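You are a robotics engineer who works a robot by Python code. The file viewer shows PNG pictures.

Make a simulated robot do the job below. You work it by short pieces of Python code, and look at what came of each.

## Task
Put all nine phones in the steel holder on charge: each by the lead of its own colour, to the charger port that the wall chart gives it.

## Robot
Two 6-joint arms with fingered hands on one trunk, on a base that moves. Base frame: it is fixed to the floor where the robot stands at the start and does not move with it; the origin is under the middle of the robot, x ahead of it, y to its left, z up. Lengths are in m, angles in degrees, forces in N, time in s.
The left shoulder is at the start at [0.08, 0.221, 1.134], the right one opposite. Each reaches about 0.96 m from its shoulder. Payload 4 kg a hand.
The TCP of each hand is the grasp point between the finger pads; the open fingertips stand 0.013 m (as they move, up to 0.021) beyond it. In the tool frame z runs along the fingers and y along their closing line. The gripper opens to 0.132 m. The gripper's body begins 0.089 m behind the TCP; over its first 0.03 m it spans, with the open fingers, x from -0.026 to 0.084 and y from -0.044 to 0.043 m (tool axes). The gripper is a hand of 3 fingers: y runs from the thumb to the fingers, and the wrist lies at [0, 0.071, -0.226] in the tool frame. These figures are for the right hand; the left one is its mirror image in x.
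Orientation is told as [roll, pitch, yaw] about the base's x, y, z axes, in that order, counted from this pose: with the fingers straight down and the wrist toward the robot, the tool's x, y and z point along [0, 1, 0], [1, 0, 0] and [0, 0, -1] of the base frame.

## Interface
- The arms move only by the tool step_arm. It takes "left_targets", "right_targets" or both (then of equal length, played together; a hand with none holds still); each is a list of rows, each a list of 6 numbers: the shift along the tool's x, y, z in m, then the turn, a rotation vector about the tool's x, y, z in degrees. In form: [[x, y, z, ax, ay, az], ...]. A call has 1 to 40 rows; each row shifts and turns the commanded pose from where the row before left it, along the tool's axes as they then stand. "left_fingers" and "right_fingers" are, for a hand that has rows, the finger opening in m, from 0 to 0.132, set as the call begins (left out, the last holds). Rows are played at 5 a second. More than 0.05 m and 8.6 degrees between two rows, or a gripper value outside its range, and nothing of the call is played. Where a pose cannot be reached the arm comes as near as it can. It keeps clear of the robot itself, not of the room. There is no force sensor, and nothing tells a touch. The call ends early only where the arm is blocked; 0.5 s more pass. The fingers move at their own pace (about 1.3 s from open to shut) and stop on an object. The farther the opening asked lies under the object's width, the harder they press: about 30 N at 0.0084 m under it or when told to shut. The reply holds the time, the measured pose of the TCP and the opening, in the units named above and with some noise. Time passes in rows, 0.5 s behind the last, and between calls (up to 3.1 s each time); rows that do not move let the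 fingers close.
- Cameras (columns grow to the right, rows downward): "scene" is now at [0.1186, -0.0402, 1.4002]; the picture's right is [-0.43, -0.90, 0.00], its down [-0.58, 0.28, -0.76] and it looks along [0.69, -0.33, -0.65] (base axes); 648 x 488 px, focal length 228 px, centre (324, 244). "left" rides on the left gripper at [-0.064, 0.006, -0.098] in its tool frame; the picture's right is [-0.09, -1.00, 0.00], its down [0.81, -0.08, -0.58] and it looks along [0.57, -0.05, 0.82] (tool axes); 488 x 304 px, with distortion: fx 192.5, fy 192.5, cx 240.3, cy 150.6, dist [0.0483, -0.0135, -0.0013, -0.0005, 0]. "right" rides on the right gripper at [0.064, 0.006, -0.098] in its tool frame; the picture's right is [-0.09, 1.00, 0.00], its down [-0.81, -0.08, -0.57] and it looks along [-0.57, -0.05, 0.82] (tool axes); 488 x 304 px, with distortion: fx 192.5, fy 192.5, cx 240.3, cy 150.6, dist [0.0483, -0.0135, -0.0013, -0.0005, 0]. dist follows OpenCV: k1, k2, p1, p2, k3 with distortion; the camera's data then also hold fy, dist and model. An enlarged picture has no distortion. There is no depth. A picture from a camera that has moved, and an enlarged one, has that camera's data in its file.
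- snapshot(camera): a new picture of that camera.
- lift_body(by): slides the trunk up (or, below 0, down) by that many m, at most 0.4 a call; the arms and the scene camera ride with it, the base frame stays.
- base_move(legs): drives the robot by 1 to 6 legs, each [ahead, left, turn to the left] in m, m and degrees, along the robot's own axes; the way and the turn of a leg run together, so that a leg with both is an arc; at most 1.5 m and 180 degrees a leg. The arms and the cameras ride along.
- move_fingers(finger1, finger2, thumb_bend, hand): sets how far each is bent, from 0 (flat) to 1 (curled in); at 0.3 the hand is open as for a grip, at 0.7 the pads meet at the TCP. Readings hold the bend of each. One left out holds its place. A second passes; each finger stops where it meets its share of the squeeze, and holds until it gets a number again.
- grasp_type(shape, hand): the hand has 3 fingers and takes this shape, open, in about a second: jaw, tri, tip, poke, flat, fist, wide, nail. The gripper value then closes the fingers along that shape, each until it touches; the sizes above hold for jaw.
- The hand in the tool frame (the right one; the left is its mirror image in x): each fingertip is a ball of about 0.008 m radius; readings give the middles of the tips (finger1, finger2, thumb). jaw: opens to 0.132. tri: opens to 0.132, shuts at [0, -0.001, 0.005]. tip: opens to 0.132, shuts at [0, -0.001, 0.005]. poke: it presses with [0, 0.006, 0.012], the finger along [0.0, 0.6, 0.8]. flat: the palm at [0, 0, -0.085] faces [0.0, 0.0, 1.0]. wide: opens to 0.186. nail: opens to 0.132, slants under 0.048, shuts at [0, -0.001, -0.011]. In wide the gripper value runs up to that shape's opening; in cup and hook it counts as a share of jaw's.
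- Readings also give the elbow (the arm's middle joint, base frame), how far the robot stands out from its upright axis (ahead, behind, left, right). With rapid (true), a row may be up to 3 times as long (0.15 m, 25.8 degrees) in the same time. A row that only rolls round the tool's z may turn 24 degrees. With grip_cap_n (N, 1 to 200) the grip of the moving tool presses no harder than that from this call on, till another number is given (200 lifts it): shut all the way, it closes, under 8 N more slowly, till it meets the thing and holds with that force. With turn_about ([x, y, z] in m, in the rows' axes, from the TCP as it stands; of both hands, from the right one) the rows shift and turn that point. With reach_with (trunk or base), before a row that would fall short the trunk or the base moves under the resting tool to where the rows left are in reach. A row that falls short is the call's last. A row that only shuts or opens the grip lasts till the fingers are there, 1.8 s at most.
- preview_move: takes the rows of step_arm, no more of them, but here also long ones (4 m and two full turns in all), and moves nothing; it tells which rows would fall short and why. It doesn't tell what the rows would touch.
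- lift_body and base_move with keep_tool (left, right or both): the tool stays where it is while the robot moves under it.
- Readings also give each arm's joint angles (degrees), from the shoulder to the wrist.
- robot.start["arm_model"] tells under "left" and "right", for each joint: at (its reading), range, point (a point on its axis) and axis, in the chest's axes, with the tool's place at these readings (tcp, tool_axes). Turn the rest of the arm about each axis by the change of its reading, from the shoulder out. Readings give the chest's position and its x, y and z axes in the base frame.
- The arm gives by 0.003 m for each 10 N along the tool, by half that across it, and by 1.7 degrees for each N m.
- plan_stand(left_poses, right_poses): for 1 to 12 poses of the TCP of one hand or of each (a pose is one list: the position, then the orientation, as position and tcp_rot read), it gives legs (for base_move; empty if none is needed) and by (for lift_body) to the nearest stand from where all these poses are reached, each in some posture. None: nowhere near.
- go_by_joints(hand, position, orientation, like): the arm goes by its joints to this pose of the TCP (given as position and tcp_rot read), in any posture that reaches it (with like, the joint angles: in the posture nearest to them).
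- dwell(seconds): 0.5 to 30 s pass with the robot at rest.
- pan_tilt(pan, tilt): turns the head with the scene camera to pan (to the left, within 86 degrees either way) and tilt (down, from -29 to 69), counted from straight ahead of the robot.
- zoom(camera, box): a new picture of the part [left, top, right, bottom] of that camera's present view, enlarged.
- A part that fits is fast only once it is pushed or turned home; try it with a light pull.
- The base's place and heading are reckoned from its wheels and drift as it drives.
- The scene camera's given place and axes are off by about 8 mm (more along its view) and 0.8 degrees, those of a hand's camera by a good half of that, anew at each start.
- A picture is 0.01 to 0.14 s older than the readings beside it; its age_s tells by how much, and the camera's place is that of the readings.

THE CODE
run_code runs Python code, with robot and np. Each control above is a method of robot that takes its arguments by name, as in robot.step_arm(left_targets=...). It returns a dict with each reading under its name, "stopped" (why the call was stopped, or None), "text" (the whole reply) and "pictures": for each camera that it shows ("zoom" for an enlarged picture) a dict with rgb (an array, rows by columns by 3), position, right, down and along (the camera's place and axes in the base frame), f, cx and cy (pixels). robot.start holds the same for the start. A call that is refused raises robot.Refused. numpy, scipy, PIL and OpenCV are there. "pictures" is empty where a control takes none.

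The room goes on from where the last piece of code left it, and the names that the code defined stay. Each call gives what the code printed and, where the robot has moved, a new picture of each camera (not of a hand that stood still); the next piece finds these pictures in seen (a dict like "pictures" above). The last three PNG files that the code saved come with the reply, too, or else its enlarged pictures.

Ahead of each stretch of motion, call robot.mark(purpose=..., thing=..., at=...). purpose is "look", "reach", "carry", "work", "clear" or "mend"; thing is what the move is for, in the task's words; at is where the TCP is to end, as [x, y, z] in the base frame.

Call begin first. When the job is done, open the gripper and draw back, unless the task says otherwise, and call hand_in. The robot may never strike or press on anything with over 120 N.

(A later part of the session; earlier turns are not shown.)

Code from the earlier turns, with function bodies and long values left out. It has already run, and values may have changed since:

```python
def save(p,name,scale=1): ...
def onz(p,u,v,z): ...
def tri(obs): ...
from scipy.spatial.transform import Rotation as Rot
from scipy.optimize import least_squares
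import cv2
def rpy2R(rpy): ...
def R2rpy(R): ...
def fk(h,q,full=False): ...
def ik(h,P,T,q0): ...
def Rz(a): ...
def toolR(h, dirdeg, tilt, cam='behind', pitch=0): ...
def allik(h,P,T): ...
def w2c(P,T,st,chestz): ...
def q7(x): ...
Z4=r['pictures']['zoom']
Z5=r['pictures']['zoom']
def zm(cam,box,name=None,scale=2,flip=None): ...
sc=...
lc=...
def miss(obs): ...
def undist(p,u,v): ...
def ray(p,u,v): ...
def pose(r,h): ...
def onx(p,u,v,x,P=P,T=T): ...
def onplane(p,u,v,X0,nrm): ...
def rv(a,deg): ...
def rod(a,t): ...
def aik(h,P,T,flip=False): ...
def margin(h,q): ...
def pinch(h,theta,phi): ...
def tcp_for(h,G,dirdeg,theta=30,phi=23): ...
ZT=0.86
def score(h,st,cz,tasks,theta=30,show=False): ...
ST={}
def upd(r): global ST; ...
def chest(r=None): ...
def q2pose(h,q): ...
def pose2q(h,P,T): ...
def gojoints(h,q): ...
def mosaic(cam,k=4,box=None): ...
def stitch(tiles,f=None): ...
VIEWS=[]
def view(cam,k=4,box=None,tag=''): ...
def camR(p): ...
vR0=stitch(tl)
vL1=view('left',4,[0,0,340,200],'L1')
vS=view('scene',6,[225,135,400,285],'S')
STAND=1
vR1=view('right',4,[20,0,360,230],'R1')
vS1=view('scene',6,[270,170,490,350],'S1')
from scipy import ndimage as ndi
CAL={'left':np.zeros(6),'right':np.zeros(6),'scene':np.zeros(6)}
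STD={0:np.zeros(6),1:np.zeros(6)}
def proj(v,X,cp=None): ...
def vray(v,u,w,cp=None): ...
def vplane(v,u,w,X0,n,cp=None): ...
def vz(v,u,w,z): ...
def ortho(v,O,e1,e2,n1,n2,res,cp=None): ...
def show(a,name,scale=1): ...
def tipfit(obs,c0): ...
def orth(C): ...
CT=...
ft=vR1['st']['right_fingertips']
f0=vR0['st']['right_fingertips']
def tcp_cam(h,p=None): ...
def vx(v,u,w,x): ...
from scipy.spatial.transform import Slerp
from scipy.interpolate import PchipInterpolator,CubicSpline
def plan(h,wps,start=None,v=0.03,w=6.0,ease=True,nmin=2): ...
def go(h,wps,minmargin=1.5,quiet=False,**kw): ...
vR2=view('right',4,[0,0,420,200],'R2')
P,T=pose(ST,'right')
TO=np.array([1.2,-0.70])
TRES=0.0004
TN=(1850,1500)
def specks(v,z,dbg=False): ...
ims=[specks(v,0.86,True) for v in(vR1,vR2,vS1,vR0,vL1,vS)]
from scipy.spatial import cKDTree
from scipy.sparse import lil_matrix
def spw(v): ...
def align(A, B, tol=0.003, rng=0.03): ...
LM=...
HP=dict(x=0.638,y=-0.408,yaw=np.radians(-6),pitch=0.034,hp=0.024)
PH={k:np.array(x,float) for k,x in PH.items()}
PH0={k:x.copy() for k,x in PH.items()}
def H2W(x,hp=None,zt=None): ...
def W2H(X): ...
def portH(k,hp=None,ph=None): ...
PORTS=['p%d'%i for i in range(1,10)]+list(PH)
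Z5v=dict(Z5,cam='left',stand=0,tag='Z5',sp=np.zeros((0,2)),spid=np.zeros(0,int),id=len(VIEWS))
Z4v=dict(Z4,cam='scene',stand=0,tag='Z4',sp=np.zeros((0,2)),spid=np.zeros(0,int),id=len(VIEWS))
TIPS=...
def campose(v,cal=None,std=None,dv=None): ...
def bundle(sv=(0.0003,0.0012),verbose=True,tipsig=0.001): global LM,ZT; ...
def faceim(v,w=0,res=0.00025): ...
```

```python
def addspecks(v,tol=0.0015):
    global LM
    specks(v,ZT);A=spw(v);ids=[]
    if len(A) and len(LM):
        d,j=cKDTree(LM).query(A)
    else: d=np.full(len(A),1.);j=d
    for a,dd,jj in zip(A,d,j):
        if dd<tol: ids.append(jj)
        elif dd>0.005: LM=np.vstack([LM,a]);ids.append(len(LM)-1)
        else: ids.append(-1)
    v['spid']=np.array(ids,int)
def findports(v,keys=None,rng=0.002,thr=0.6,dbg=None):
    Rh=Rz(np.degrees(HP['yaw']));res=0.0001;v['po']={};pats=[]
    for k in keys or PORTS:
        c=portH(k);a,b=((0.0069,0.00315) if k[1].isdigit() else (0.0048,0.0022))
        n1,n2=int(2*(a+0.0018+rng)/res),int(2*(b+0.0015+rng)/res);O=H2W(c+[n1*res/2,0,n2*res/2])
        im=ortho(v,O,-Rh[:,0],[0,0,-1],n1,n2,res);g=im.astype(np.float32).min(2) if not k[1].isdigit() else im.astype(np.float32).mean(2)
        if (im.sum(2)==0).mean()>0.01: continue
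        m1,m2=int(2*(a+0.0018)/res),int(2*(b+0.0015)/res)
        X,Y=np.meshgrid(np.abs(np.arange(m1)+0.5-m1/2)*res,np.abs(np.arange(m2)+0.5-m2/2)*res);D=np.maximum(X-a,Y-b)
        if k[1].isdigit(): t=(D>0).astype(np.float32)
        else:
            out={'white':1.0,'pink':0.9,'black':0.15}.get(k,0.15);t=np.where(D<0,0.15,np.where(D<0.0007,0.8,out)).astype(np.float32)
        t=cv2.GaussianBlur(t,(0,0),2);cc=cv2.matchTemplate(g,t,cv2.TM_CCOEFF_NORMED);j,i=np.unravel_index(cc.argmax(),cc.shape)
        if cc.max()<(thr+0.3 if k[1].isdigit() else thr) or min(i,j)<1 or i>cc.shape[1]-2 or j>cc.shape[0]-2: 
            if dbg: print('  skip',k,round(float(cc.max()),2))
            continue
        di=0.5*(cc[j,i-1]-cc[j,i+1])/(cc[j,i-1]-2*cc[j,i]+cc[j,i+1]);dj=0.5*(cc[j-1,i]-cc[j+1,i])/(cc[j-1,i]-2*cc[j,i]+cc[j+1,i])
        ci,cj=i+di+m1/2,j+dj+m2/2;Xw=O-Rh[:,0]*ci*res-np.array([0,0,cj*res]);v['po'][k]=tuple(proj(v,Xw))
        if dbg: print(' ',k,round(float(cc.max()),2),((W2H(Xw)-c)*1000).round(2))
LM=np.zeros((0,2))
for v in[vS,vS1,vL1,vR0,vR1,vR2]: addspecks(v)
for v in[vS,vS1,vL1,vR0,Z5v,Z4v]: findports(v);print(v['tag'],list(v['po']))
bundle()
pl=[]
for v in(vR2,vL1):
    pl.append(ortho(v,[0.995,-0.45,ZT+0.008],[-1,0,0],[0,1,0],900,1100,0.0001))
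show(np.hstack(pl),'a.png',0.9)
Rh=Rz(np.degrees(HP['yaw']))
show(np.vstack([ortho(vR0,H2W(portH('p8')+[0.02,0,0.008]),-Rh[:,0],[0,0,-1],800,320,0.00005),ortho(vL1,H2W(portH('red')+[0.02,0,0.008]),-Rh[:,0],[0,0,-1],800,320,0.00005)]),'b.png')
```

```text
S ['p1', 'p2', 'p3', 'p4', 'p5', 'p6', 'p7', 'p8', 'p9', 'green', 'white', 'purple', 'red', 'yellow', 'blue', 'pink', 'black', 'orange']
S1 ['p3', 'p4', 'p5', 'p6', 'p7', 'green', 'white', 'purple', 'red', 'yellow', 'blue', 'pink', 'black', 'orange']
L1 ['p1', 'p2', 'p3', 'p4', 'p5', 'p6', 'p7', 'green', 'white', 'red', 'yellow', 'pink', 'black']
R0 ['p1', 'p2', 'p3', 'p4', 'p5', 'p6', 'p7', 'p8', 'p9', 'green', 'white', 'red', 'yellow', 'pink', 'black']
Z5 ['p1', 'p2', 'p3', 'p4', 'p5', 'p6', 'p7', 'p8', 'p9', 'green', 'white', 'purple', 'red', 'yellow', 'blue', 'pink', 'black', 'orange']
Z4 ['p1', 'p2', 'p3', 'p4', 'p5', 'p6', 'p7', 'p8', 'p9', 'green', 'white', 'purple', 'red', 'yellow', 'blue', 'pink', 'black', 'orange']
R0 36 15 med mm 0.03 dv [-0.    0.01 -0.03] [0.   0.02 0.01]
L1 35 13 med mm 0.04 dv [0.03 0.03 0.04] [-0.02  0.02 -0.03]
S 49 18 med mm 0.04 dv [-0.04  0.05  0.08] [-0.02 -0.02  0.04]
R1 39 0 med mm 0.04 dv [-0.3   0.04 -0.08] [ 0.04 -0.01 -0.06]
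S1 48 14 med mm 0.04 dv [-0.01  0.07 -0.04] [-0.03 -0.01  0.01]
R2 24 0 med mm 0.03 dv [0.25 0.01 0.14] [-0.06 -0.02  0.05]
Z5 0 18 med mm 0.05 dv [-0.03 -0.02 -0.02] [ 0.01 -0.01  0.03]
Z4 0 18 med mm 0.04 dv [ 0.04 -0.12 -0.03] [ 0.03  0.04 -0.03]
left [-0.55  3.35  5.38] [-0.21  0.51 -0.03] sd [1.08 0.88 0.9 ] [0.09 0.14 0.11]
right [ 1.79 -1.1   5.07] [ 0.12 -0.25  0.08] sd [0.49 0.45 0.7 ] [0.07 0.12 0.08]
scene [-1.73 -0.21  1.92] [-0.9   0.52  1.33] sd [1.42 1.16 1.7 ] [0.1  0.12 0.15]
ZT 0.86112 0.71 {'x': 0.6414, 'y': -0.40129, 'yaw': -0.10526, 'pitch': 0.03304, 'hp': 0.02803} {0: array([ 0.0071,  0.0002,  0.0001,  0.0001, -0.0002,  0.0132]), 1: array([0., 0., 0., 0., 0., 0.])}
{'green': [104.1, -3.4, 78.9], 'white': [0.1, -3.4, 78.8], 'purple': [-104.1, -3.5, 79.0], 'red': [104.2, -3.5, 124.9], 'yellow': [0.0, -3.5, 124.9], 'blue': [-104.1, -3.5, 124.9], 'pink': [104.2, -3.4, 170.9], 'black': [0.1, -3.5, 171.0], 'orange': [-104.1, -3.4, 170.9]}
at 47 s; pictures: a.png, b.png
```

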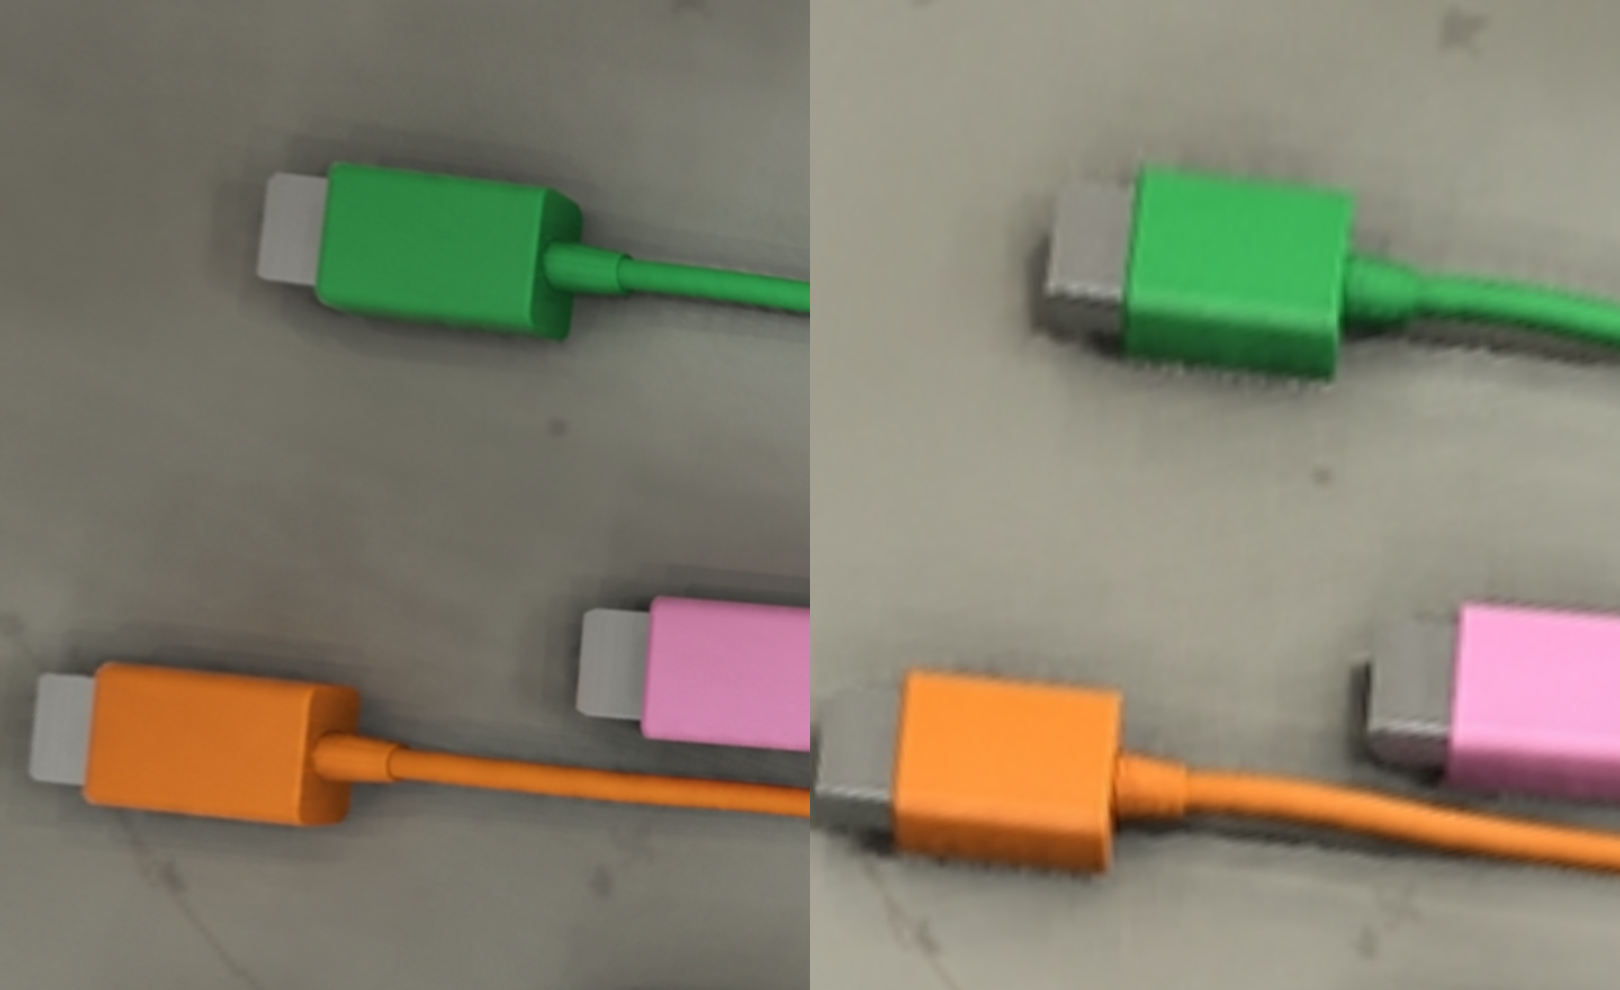

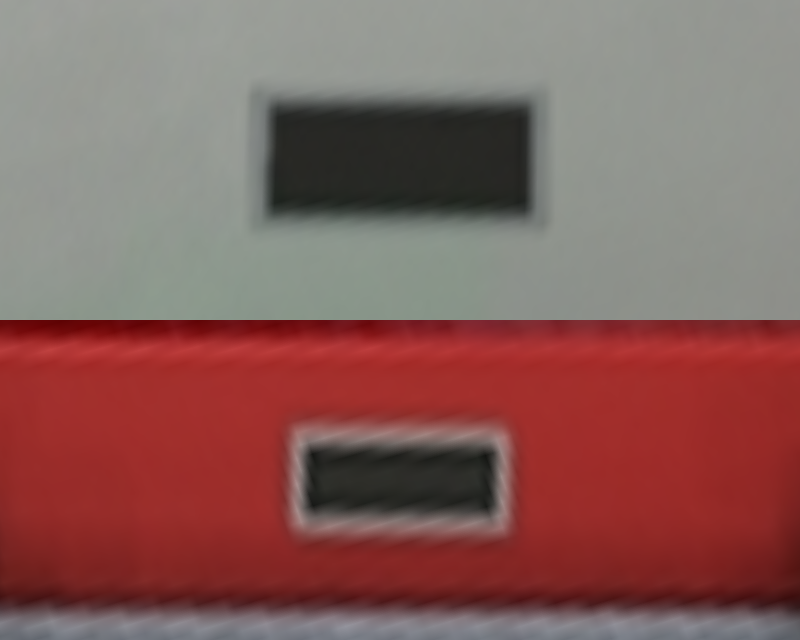

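```python
from scipy.spatial import ConvexHull
DIM={'A':dict(L=0.024,W=0.0155,H=0.008,r=0.0018,tl=0.009,tw=0.012,th=0.0045),'C':dict(L=0.021,W=0.012,H=0.007,r=0.002,tl=0.007,tw=0.0083,th=0.0026)}
def bodypts(D):
    L,W,H,r=D['L'],D['W'],D['H'],D['r'];P=[]
    for x,ins in((0,0.0003),(-0.0003,0),(-L+0.0003,0),(-L,0.0003)):
        for sy,sz,a0 in((1,1,0),(-1,1,90),(-1,-1,180),(1,-1,270)):
            for a in np.radians(a0+np.array([0,30,60,90])):
                P.append((x,sy*(W/2-r)+(r-ins)*np.cos(a),sz*(H/2-r)+(r-ins)*np.sin(a)))
    return np.array(P)
def tippts(D):
    return np.array([(x,sy*(D['tw']/2-i),sz*(D['th']/2-i)) for x,i in((0,0),(D['tl']-0.002,0),(D['tl'],0.0007)) for sy in(1,-1) for sz in(1,-1)])
COL={'green':(45,165,70),'orange':(245,135,40),'pink':(240,140,195),'red':(210,45,48),'yellow':(235,210,40),'blue':(50,105,230),'purple':(135,70,195),'white':(235,235,228),'black':(40,40,44)}
def plugness(c,col):
    c=np.asarray(c,np.float32);s=c.sum(-1,keepdims=True)+15
    if col=='white': return np.log(c.mean(-1)+10)*2.5
    if col=='black': return -np.log(c.mean(-1)+10)*1.2
    n=(c+5)/s-np.array([0.345,0.342,0.313]);t=np.array(COL[col],float);t=t/t.sum()-np.array([0.345,0.342,0.313]);k=np.linalg.norm(t);t/=k
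    a=n@t;b=np.linalg.norm(n-a[...,None]*t,axis=-1)
    return np.clip((a-b)/k,0,1.3)
def fingerballs(v):
    # spheres (world) that stand for the two pinching digits of this view's own hand
    h=v['cam']
    if h=='scene' or 'st' not in v: return []
    P,T=tcp_cam(h,v);ft=np.array(v['st'][h+'_fingertips']);out=[]
    for tip,d in((ft[0],np.array([0,0.75,-0.66])),(ft[2],np.array([0,-0.55,-0.83]))):
        for s in(0,0.005,0.01,0.016,0.022): out.append((P+T@(tip+d*s),0.0098))
    return out
def samples(v,X,R,D,cp,step=0.0006):
    B=bodypts(D);Wp=X+B@R.T;uv=proj(v,Wp,cp);hv=ConvexHull(uv).vertices;S=[];N=[]
    for a,b in zip(hv,np.roll(hv,-1)):
        d=uv[b]-uv[a];l=np.linalg.norm(d);dist=np.linalg.norm(X-cp[0]);n=int(l/v['f']*dist/step+0.5)
        for t in (np.arange(n)+0.5)/max(n,1): S.append((a,b,t));N.append((d[1]/l,-d[0]/l))
    S=np.array(S);N=np.array(N);a,b,t=S[:,0].astype(int),S[:,1].astype(int),S[:,2:]
    Q=Wp[a]*(1-t)+Wp[b]*t;o=cp[0];dq=Q-o;lq=np.linalg.norm(dq,axis=1);dq/=lq[:,None];ok=np.ones(len(Q),bool)
    balls=[(X+R@np.array([-D['L']-s,0,0]),0.0034 if s<0.01 else 0.004) for s in(0,0.002,0.004,0.006,0.008,0.012,0.016)]
    for c,r in balls: ok&=np.linalg.norm(np.cross(c-o,dq),axis=1)>r
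    for c,r in v.setdefault('fb',fingerballs(v)): ok&=np.linalg.norm(np.cross(c-o,dq),axis=1)>r
    return a[ok],b[ok],t[ok],N[ok],Q[ok]
def edges(v,X,R,D,col,rng,cp):
    a,b,t,N,Q=samples(v,X,R,D,cp);uv=proj(v,Q,cp);px=v['f']/((X-cp[0])@cp[1][:,2])
    hw=max(2,int(round(0.0004*px)));m=int(rng*px)+hw+2;k=np.arange(-m,m+1)
    G=(uv[:,None,:]+N[:,None,:]*k[None,:,None]-0.5).astype(np.float32);Tn=np.c_[-N[:,1],N[:,0]][:,None,:].astype(np.float32)
    c=np.mean([cv2.remap(v['rgb'],*(lambda g:(g[...,0],g[...,1]))(G+Tn*s),cv2.INTER_LINEAR).astype(np.float32) for s in(-1,0,1)],0)
    s=plugness(c,col);ker=np.r_[np.ones(hw),0,-np.ones(hw)]/hw;sc_=ndi.correlate1d(s,ker,axis=1,mode='nearest')
    sw=sc_*np.exp(-0.5*(k/(rng*px))**2);sw[:,:hw+1]=-9;sw[:,-hw-1:]=-9;j=sw.argmax(1);i=np.arange(len(j));pk=sc_[i,j]
    off=np.zeros(len(j))
    for n in i:   # half-level crossing in linear colour
        lo,hi=max(0,j[n]-hw-1),min(len(k)-1,j[n]+hw+1);ci,co=c[n,lo],c[n,hi];d=ci-co
        if col not in('white','black'): d=d-d.mean()
        w=np.clip(((c[n,lo:hi+1]-co)@d)/max((ci-co)@d,1e-3),0,1);off[n]=k[lo]-0.5+w.sum()
    ok=(pk>0.22)&(c.sum(2).min(1)>3)
    return a[ok],b[ok],t[ok],N[ok],(uv+N*off[:,None])[ok],px,len(ok)
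def fitplug(views,col,X,R,kind,free=(0,1,5),dims=(),rngs=(0.004,0.002,0.001,0.0006,0.0005),prior=None):
    D=dict(DIM[kind]);X=np.array(X,float);R=np.array(R,float);cps=[campose(v) for v in views];free=list(free)
    for rng in rngs:
        E=[edges(v,X,R,D,col,rng,cp) for v,cp in zip(views,cps)]
        def un(x):
            d=np.zeros(6);d[free]=x[:len(free)];D2=dict(D)
            for n,kk in enumerate(dims): D2[kk]=D[kk]+x[len(free)+n]/1000
            c=np.array([-D['L']/2,0,0]);R2=R@Rot.from_rotvec(d[3:]/20).as_matrix();X2=X+R@(d[:3]/1000+c)-R2@c
            if 'H' in dims and 2 not in free: X2=X2+[0,0,(D2['H']-D['H'])/2]
            return X2,R2,D2
        def f(x):
            X2,R2,D2=un(x);Wp=X2+bodypts(D2)@R2.T;out=[]
            for v,cp,(a,b,t,N,uv,px,n) in zip(views,cps,E): out.append(((proj(v,Wp[a]*(1-t)+Wp[b]*t,cp)-uv)*N).sum(1)/px*1000)
            f.n=sum(map(len,out))
            if prior: out.append(prior(X2,R2))
            return np.concatenate(out+[x*0.01])
        s=least_squares(f,np.zeros(len(free)+len(dims)),loss='cauchy',f_scale=max(0.08,rng*1000*0.15));X,R,D=un(s.x)
    r=f(s.x)[:f.n];info=dict(n=f.n,tot=sum(e[6] for e in E),inl=int((np.abs(r)<0.2).sum()),med=round(float(np.median(np.abs(r))),3))
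    fitplug.E=E
    return X,R,D,info
def overlay(v,X,R,kind,half=0.024,size=560,extra=(),E=None,D=None):
    D=D or DIM[kind];cp=campose(v);c3=X+R@[-D['L']/2+0.002,0,0];c=proj(v,c3,cp);px=v['f']/((c3-cp[0])@cp[1][:,2]);s=size/(2*half*px)
    sg=-1 if v['cam']!='scene' else 1
    M=np.array([[sg*s,0,size/2-0.5-sg*s*(c[0]-0.5)],[0,sg*s,size/2-0.5-sg*s*(c[1]-0.5)]]);im=cv2.warpAffine(v['rgb'],M,(size,size),flags=cv2.INTER_CUBIC)
    tf=lambda uv:np.round(((np.asarray(uv)-c)*s*sg+size/2-0.5)*8).astype(np.int32)
    for pts,cl in((bodypts(D),(255,255,255)),(tippts(D),(0,255,255))):
        uv=proj(v,X+pts@R.T,cp);cv2.polylines(im,[tf(uv[ConvexHull(uv).vertices])],True,cl,1,cv2.LINE_AA,3)
    for pts in extra: cv2.polylines(im,[tf(proj(v,np.array(pts),cp))],True,(255,0,0),1,cv2.LINE_AA,3)
    if E is not None:
        for p in tf(E[4]): cv2.circle(im,tuple(map(int,p)),12,(255,0,255),-1,cv2.LINE_AA,3)
    return im
A0={'green':(0.9595,-0.4245,-6),'orange':(0.985,-0.368,-6),'red':(0.994,-0.311,-4),'yellow':(0.928,-0.327,-3),'pink':(0.923,-0.376,-5)}
ims=[];PA={}
for col,(x,y,a) in A0.items():
    vs_=[vR2,vR1,vL1]
    X,R,D,info=fitplug(vs_,col,[x,y,ZT+0.004],Rz(a),'A');X,R,D,info=fitplug(vs_,col,X,R,'A',dims=('L','W','H','r'),rngs=(0.001,0.0006,0.0005))
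    print(col,X,Rot.from_matrix(R).as_euler('xyz',degrees=True).round(1),{k:round(a*1000,2) for k,a in D.items()},info);PA[col]=(X,R)
    if len(ims)<6: ims+=[overlay(v,X,R,'A',E=e,D=D) for v,e in zip(vs_,fitplug.E)]
show(np.vstack([np.hstack(ims[:3]),np.hstack(ims[3:])]),'a.png')
```

```text
green [ 0.9592 -0.4247  0.8652] [ 0.   0.  -6.8] {'L': np.float64(24.07), 'W': np.float64(15.69), 'H': np.float64(8.11), 'r': np.float64(2.18), 'tl': 9.0, 'tw': 12.0, 'th': 4.5} {'n': 418, 'tot': 418, 'inl': 409, 'med': 0.04}
orange [ 0.9849 -0.3685  0.8653] [ 0.   0.  -5.9] {'L': np.float64(23.99), 'W': np.float64(15.72), 'H': np.float64(8.44), 'r': np.float64(2.41), 'tl': 9.0, 'tw': 12.0, 'th': 4.5} {'n': 399, 'tot': 399, 'inl': 386, 'med': 0.048}
red [ 0.9909 -0.3127  0.8652] [ 0.  0. -6.] {'L': np.float64(24.03), 'W': np.float64(15.68), 'H': np.float64(8.26), 'r': np.float64(2.14), 'tl': 9.0, 'tw': 12.0, 'th': 4.5} {'n': 426, 'tot': 426, 'inl': 415, 'med': 0.027}
yellow [ 0.9277 -0.3282  0.8654] [ 0.   0.  -4.7] {'L': np.float64(23.85), 'W': np.float64(15.79), 'H': np.float64(8.58), 'r': np.float64(2.52), 'tl': 9.0, 'tw': 12.0, 'th': 4.5} {'n': 441, 'tot': 492, 'inl': 408, 'med': 0.034}
pink [ 0.9232 -0.3759  0.8653] [ 0.   0.  -4.6] {'L': np.float64(24.09), 'W': np.float64(16.08), 'H': np.float64(8.44), 'r': np.float64(2.53), 'tl': 9.0, 'tw': 12.0, 'th': 4.5} {'n': 466, 'tot': 466, 'inl': 442, 'med': 0.033}
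at 47 s; pictures: a.png
```

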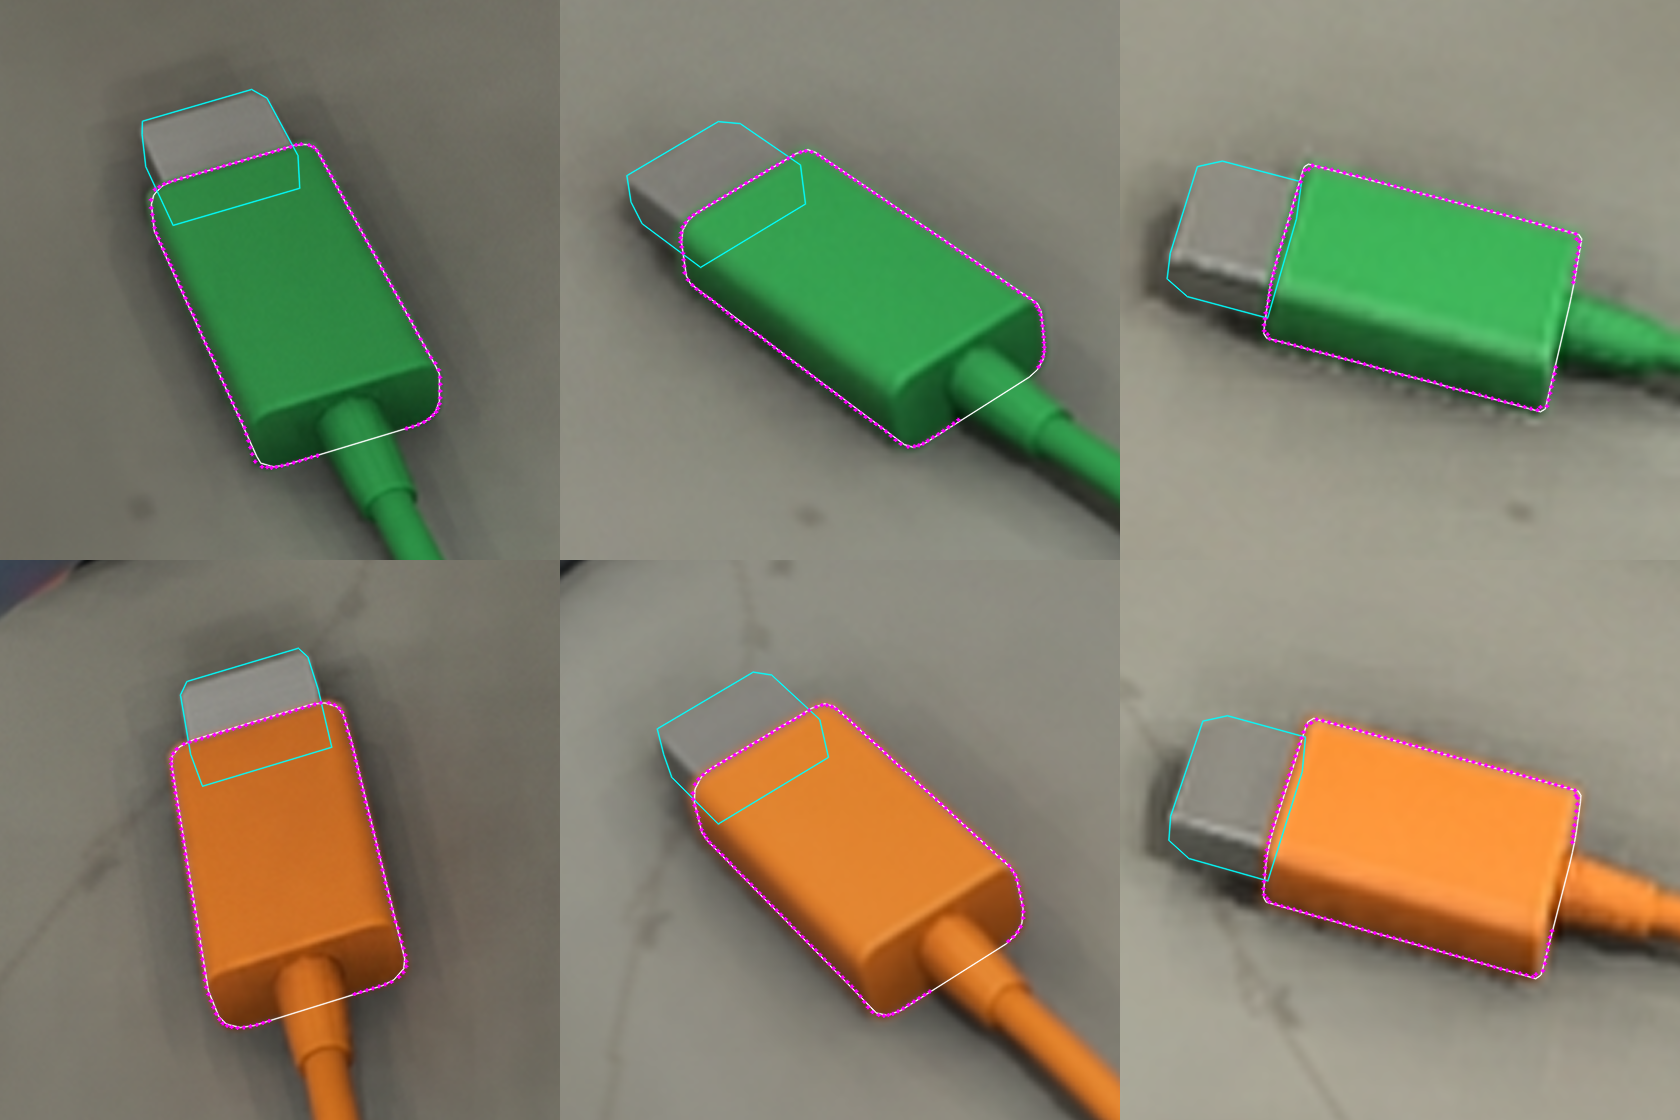

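```python
DIM['A'].update(L=0.024,W=0.0158,H=0.0083,r=0.0023)
for col,(u,w) in dict(yellow=(246,80),red=(437,86),pink=(234,177),orange=(396,186)).items():
    X=vz(vR0,u/.7,w/.7,ZT+0.005);X[2]=ZT+0.0035
    X,R,D,info=fitplug([vR0,vS1] if col!='red' else [vR0],col,X,Rz(174),'C');X,R,D,info=fitplug([vR0,vS1] if col!='red' else [vR0],col,X,R,'C',dims=('L','W','H','r'),rngs=(0.001,0.0006,0.0005))
    print(col,W2H(X),Rot.from_matrix(R).as_euler('xyz',degrees=True).round(1),{k:round(float(a)*1000,2) for k,a in D.items()},info)
    if col=='yellow': imc=overlay(vR0,X,R,'C',E=fitplug.E[0],D=D)
def pinchframe(h,kind,theta=35):
    sg=1 if h=='right' else -1;s={'A':0.0285,'C':0.0245}[kind]
    F=np.array([0.012*sg,s/2-0.0004,0.0050]);Tm=np.array([0,-s/2-0.0004,0.0037]);n=(F-Tm)/np.linalg.norm(F-Tm)
    z=np.array([0,0,1.]);z=z-n*(z@n);z/=np.linalg.norm(z);a0=np.cross(n,z);a0*=np.sign(a0[0]*-sg)
    t=np.radians(theta);fw=a0*np.cos(t)+z*np.sin(t);up=a0*np.sin(t)-z*np.cos(t)
    return np.array([fw,np.cross(up,fw),up]).T,(F+Tm)/2
def grip_pose(h,kind,X,R,back,hc,theta=35):
    # X,R plug frame on the table; ball centres 'back' behind the body's front, hc over the table
    B,g=pinchframe(h,kind,theta);T=R@B.T;G=X+R@[-back,0,0];G[2]=ZT+hc
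    return G-T@g,T
Xg,Rg,_,info=fitplug([vR2,vR1],'green',*PA['green'],'A',rngs=(0.001,0.0005));print(Xg,info)
upd(robot.move_fingers(finger1=0.635,thumb_bend=0.643,hand='right'));print(ST['right_fingertips'])
Pg,Tg=grip_pose('right','A',Xg,Rg,0.017,0.008)
go('right',[(Pg+[0,0,0.016],Tg)])
v=view('right',4,[60,0,400,200],'g_hover');addspecks(v);save(v,'a.png');show(imc,'b.png');print(ST['right_fingertips'])
```

```text
yellow [-0.1409  0.0931  0.0032] [  0.    0.  175.1] {'L': 19.86, 'W': 12.34, 'H': 6.37, 'r': 2.31, 'tl': 7.0, 'tw': 8.3, 'th': 2.6} {'n': 271, 'tot': 271, 'inl': 239, 'med': 0.02}
red [-0.0786  0.1239  0.002 ] [  0.   0. 174.] {'L': 19.5, 'W': 13.65, 'H': 3.98, 'r': 2.32, 'tl': 7.0, 'tw': 8.3, 'th': 2.6} {'n': 122, 'tot': 125, 'inl': 112, 'med': 0.013}
pink [-0.1408  0.045   0.0032] [  0.    0.  175.2] {'L': 20.08, 'W': 12.09, 'H': 6.4, 'r': 1.81, 'tl': 7.0, 'tw': 8.3, 'th': 2.6} {'n': 246, 'tot': 263, 'inl': 230, 'med': 0.029}
orange [-0.0801  0.0684  0.0031] [  0.   0. 174.] {'L': 20.18, 'W': 11.65, 'H': 6.2, 'r': 1.57, 'tl': 7.0, 'tw': 8.3, 'th': 2.6} {'n': 214, 'tot': 228, 'inl': 193, 'med': 0.027}
[ 0.9592 -0.4247  0.8652] {'n': 288, 'tot': 288, 'inl': 286, 'med': 0.036}
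[[0.0112, 0.0189, 0.0054], [-0.012, -0.0215, -0.0442], [0.0009, -0.0187, 0.004]]
right 6 rows; margin 27 err mm [ 1.08 -0.87  0.26] deg [ 0.12 -0.1  -0.39] chest z 1.5611 t 49.6
[[0.0112, 0.0189, 0.0054], [-0.012, -0.0215, -0.0442], [0.0009, -0.0187, 0.004]]
at 50 s; pictures: scene, right, a.png, b.png
```

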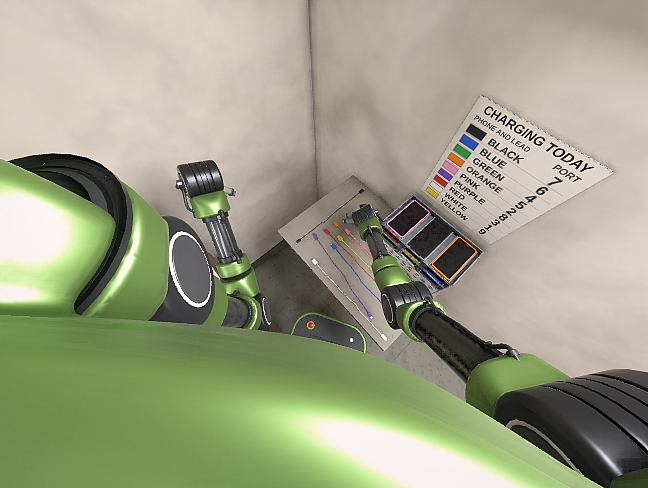

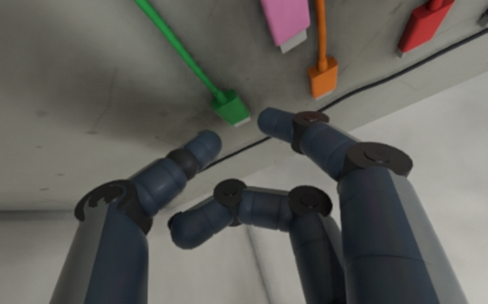

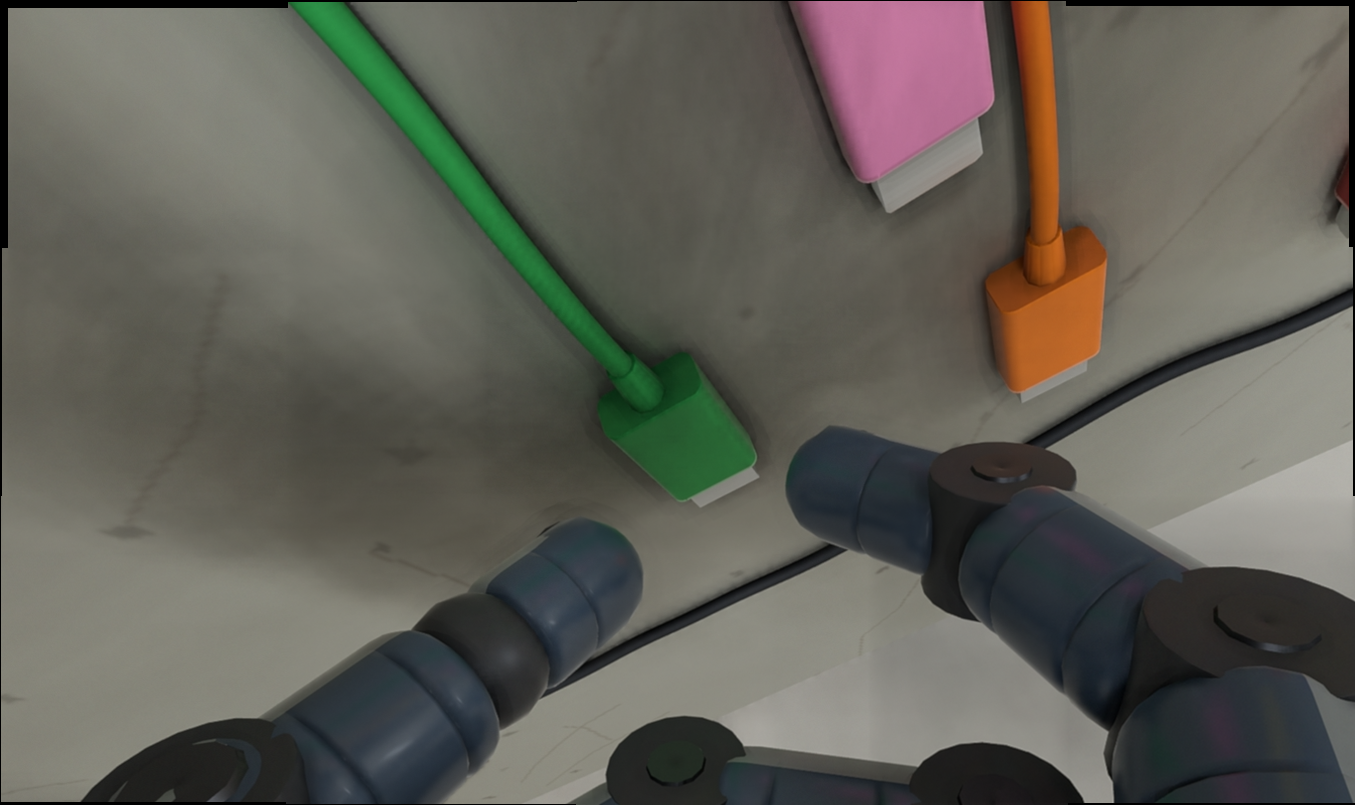

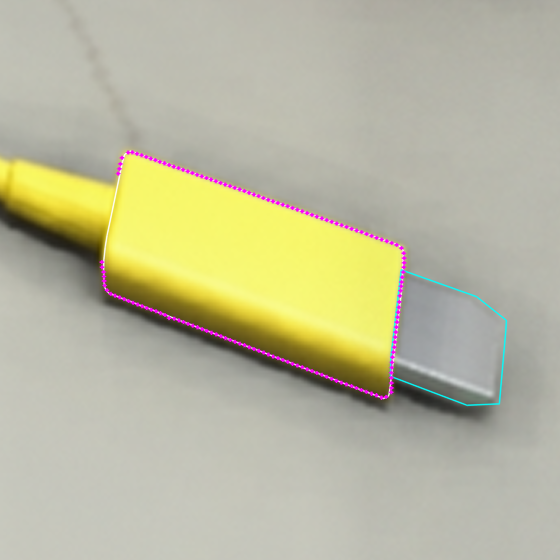

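```python
DIM['C'].update(L=0.020,W=0.0120,H=0.0064,r=0.0019)
X1,R1,_,info=fitplug([v],'green',Xg,Rg,'A',rngs=(0.002,0.001,0.0005));print(X1,info,(X1-Xg)*1000)
X2,R2,_,info=fitplug([v],'green',Xg,Rg,'A',free=range(6),rngs=(0.002,0.001,0.0005));print(X2,info,(X2-Xg)*1000,Rot.from_matrix(Rg.T@R2).as_rotvec(degrees=True))
Pg,Tg=grip_pose('right','A',X1,R1,0.017,0.0085)
go('right',[(Pg,Tg)],v=0.008,nmin=3)
def tips(h):
    P,T=tcp_cam(h);return P+np.array(ST[h+'_fingertips'])@T.T
print(ST['right_fingertips'],(tips('right')[:,2]-ZT)*1000)
v=view('right',5,[160,70,330,180],'g_down');save(v,'a.png')
X2,R2,_,info=fitplug([v],'green',X1,R1,'A',free=range(6),rngs=(0.002,0.001,0.0005));print(X2,info,(X2-X1)*1000,Rot.from_matrix(R1.T@R2).as_rotvec(degrees=True))
print((tips('right')-X2)@R2*1000)
```

```text
[ 0.9597 -0.4245  0.8652] {'n': 91, 'tot': 115, 'inl': 83, 'med': 0.048} [0.5022 0.1763 0.    ]
[ 0.9585 -0.4241  0.8659] {'n': 89, 'tot': 114, 'inl': 88, 'med': 0.046} [-0.6495  0.6256  0.6894] [ 0.2315  1.0122 -0.2317]
right 4 rows; margin 22 err mm [-0.16 -2.83  2.95] deg [-0.44 -0.39 -0.19] chest z 1.5607 t 51.1
[[0.0112, 0.0189, 0.0054], [-0.012, -0.0215, -0.0442], [0.0, -0.0171, 0.0038]] [12.67   55.1    10.8314]
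[ 0.9583 -0.4254  0.8654] {'n': 79, 'tot': 93, 'inl': 76, 'med': 0.057} [-1.3991 -0.8128  0.236 ] [ 0.2814  1.0035 -0.5137]
[[-13.3869  17.8605   8.0583]
 [-36.8213 -30.0528  50.316 ]
 [-16.1281 -19.7371   6.353 ]]
at 51 s; pictures: scene, right, a.png
```

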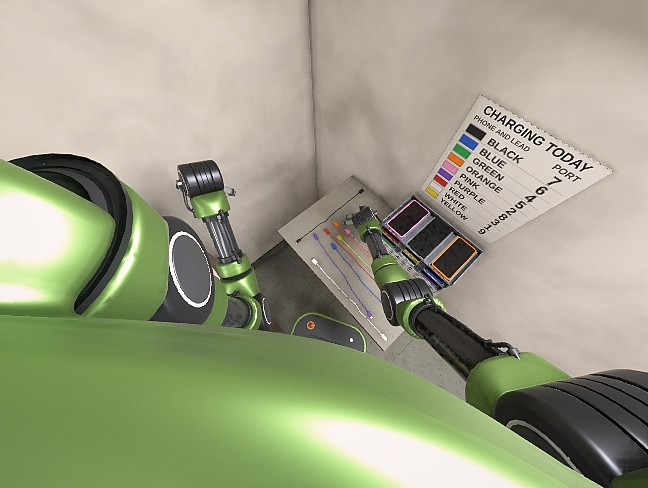

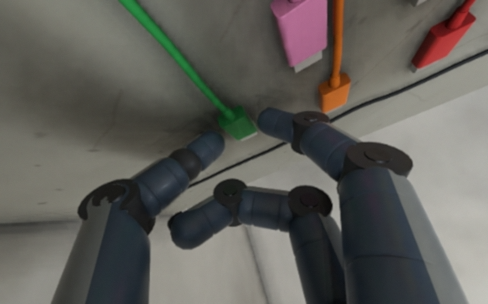

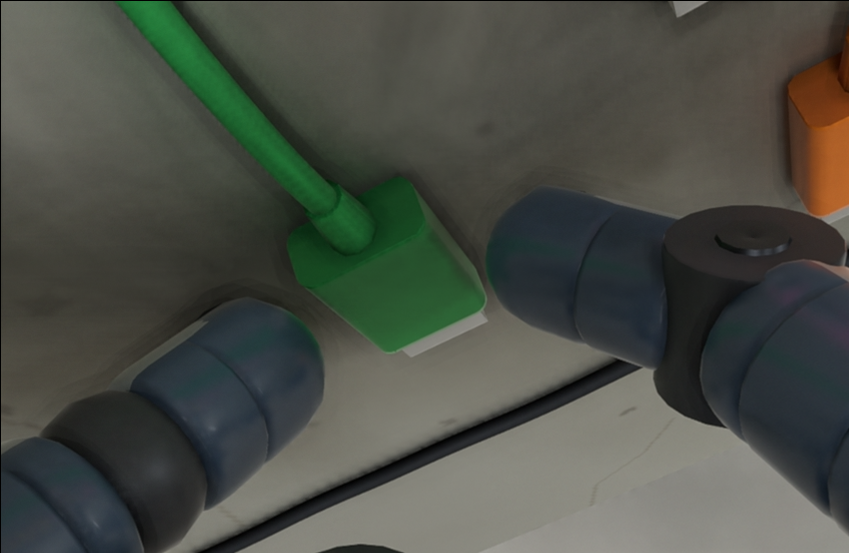

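```python
a=zm('right',[165,115,245,165]);b=zm('right',[155,200,235,250]);c=zm('right',[245,95,325,145])
show(np.vstack([a['rgb'],b['rgb'],c['rgb']]),'a.png',1.3)
vs2=view('scene',6,[330,195,420,260],'S2');save(vs2,'b.png',1.6)
show(vS['rgb'][560:660,560:680],'c.png',7)
print(ST['text'])
```

```text
t: 51.1
left_position: [1.2121, -0.0621, 1.1744]
left_tcp_rot: [23.3, 0.8, -146.5]
left_gripper_width: 0.0348
left_shape: fingers
left_bend: [1.0, 0.6, 0.6]
left_fingertips: [[-0.0124, -0.0224, -0.0431], [0.0121, 0.025, 0.0045], [0.0004, -0.0252, 0.0031]]
left_joint angles: [34.8, -5.0, 0.0, 136.3, -27.3, -92.3, -118.0]
left_elbow: [0.8583, 0.1193, 1.186]
right_position: [0.9446, -0.4253, 0.8799]
right_tcp_rot: [-32.9, -14.5, 65.3]
right_gripper_width: 0.0233
right_shape: fingers
right_bend: [0.63, 1.0, 0.65]
right_fingertips: [[0.0112, 0.0189, 0.0054], [-0.012, -0.0215, -0.0442], [0.0, -0.0171, 0.0038]]
right_joint angles: [-28.6, 22.6, 0.0, 48.1, -32.1, -42.5, -68.3]
right_elbow: [0.5921, -0.166, 1.2291]
right joints allow a turn about the tool's z of: [60.0, -50.0]
trunk travel left (down, up): [-0.814, 0.026]
robot x, y, heading: [0.6166, 0.1032, -65.9]
stands out: [0.654, 0.29, 0.537, 0.317]
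chest position: [0.6222, 0.1033, 1.5607]
chest axes: [[0.41, -0.9121, -0.0009], [0.9121, 0.4101, -0.0007], [0.001, -0.0006, 1.0]]
head pan, tilt: [19.9, 66.0]
at 51 s; pictures: a.png, b.png, c.png
```

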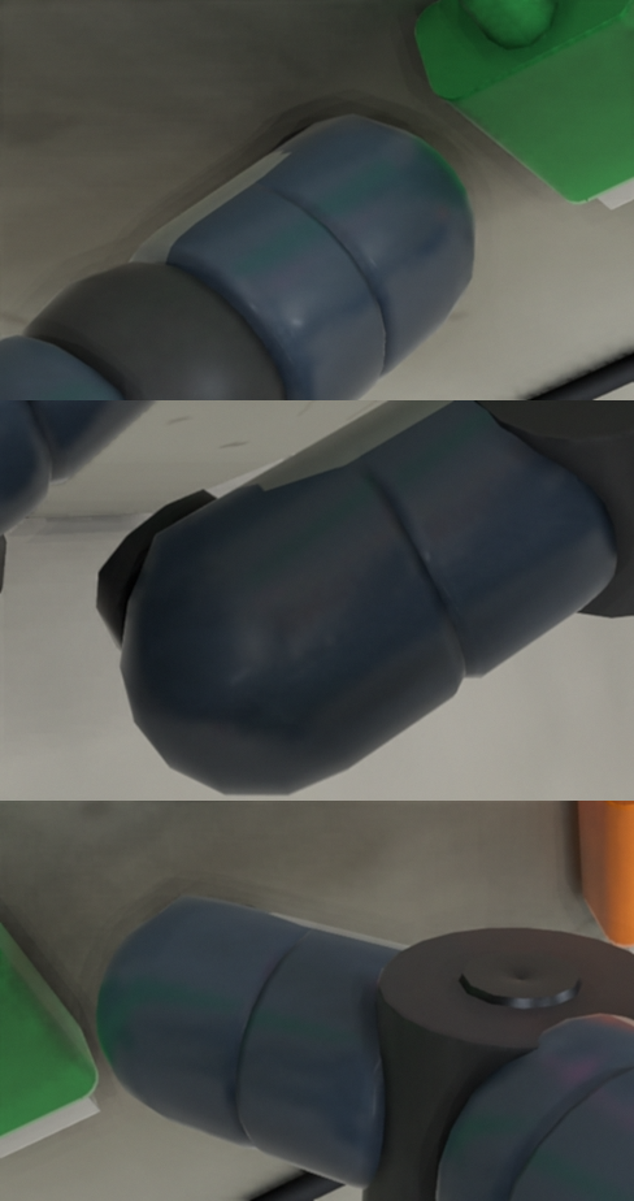

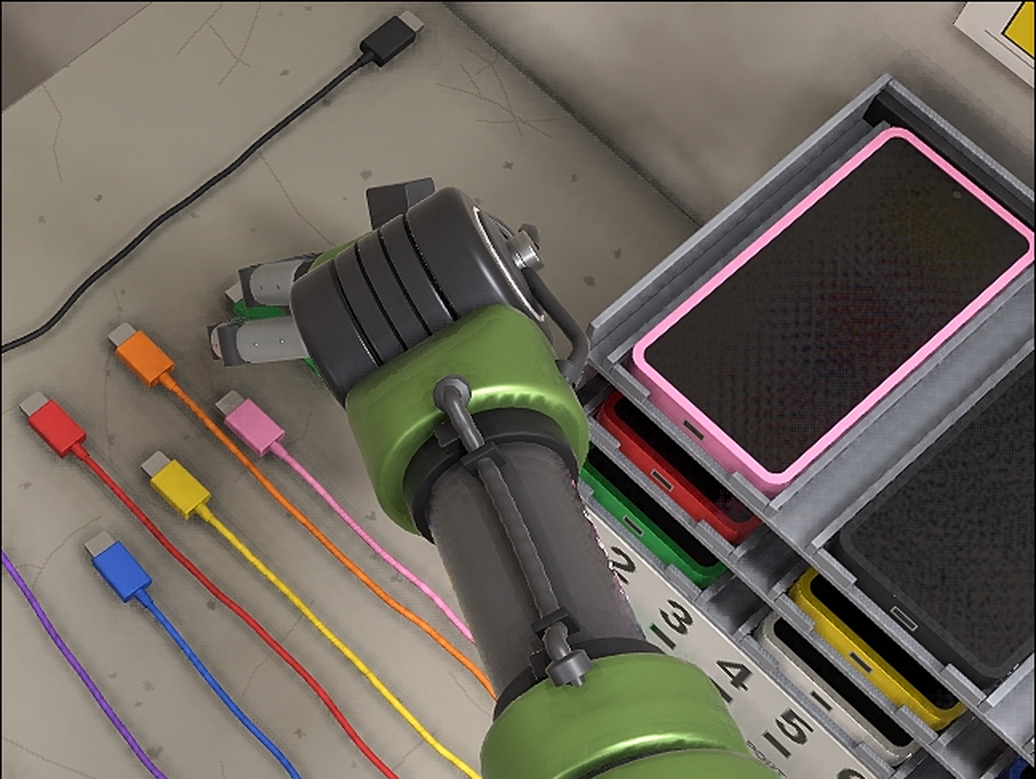

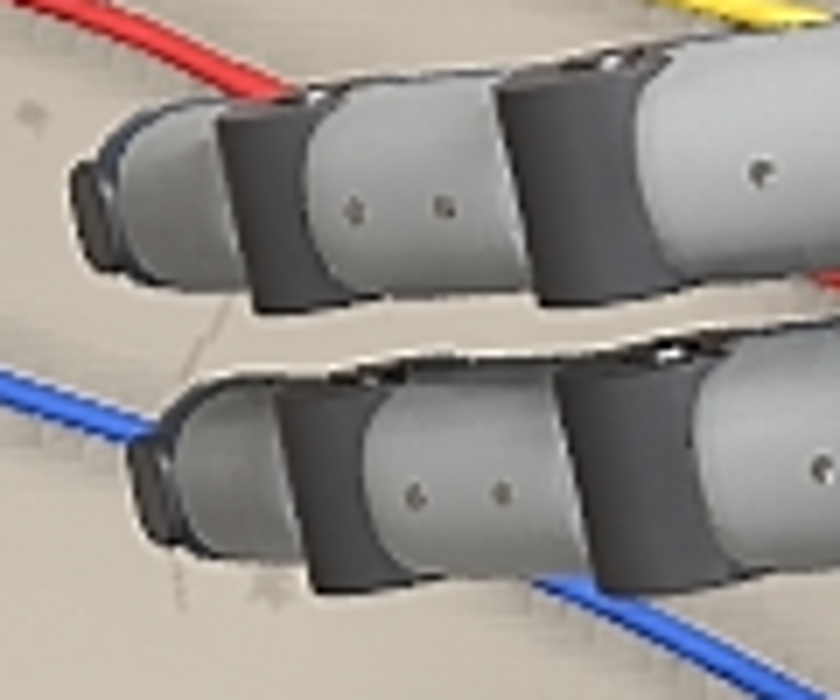

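```python
P,T=tcp_cam('right');print(P,pose(ST,'right')[0])
th=tips('right')[2];Q=rv(R1[:,0],-2.8)
go('right',[(th+Q@(P-th)+R1@[-0.0005,0.001,0.0003],Q@T)],nmin=1)
print(ST['right_fingertips'],(tips('right')[:,2]-ZT)*1000)
upd(robot.move_fingers(finger1=0.76,thumb_bend=0.76,hand='right'));print(ST['right_bend'],ST['right_fingertips'],ST['right_gripper_width'],(tips('right')[:,2]-ZT)*1000)
v=view('right',5,[160,70,330,180],'g_closed');save(v,'a.png')
X2,R2,_,info=fitplug([v],'green',X1,R1,'A',free=range(6),rngs=(0.002,0.001,0.0005));print(X2,info,(X2-X1)*1000,Rot.from_matrix(R1.T@R2).as_rotvec(degrees=True))
print((tips('right')-X2)@R2*1000)
```

```text
[ 0.9446 -0.4277  0.8793] [ 0.9446 -0.4253  0.8799]
right 1 rows; margin 23 err mm [2.57 3.06 0.72] deg [-0.11  0.1   0.41] chest z 1.5609 t 52.0
[[0.0112, 0.0189, 0.0054], [-0.012, -0.0215, -0.0442], [-0.0001, -0.0249, 0.0032]] [11.8081 56.6578 10.8526]
[0.72, 1.0, 0.69] [[0.0122, 0.0066, 0.0016], [-0.012, -0.0215, -0.0442], [0.0003, -0.011, 0.0041]] 0.0056 [12.428  57.2603 13.3031]
[ 0.9476 -0.4213  0.8625] {'n': 19, 'tot': 53, 'inl': 2, 'med': 0.522} [-12.0118   3.2855  -2.6737] [56.3187 28.4244  4.5234]
[[ -9.8404  10.3514  -2.147 ]
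 [-50.556   24.8311  37.9212]
 [-11.3145   0.2788  16.6677]]
at 53 s; pictures: scene, right, a.png
```

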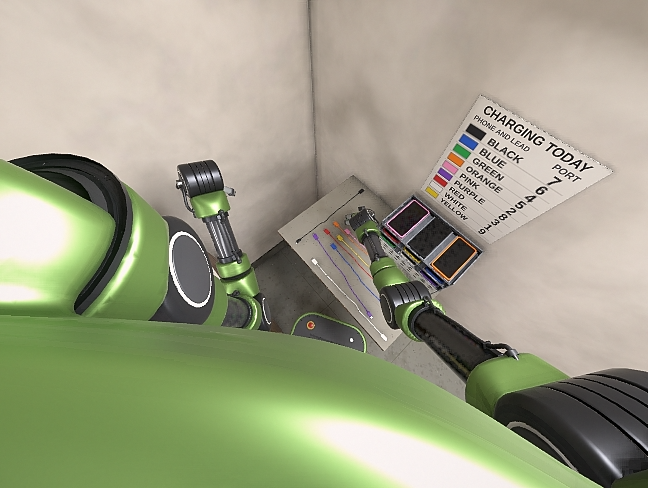

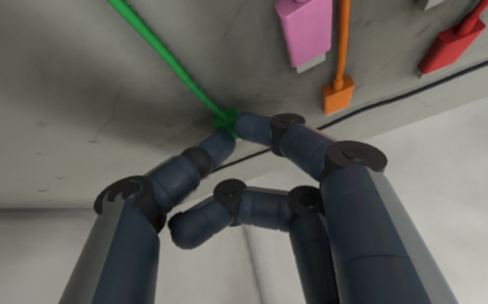

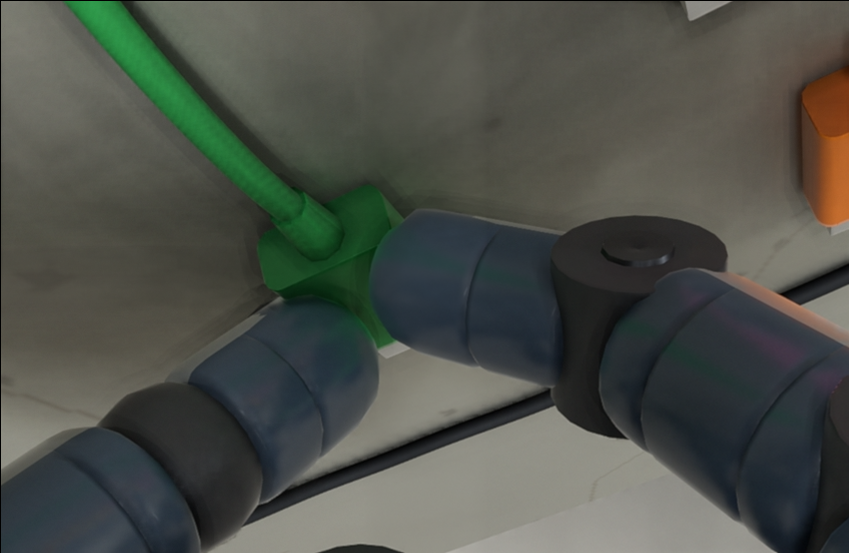

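```python
upd(robot.dwell(seconds=0.5));print(ST['right_bend'],ST['right_fingertips'],ST['right_gripper_width'],(tips('right')[:,2]-ZT)*1000,ST['right_position'],tcp_cam('right')[0])
v=view('right',6,[185,90,290,165],'g_closed');save(v,'a.png',1.6)
print((tips('right')-X1)@R1*1000)
show(overlay(v,X1,R1,'A',size=800,half=0.022),'b.png')
```

```text
[0.72, 1.0, 0.69] [[0.0122, 0.0066, 0.0016], [-0.012, -0.0215, -0.0442], [0.0003, -0.011, 0.0041]] 0.0056 [12.5318 57.3626 13.4066] [0.945, -0.4274, 0.881] [ 0.9454 -0.4268  0.8802]
[[-20.2785   6.5705   8.4758]
 [-36.6345 -28.0066  53.3066]
 [-14.96   -14.1314   9.3506]]
at 54 s; pictures: scene, a.png, b.png
```

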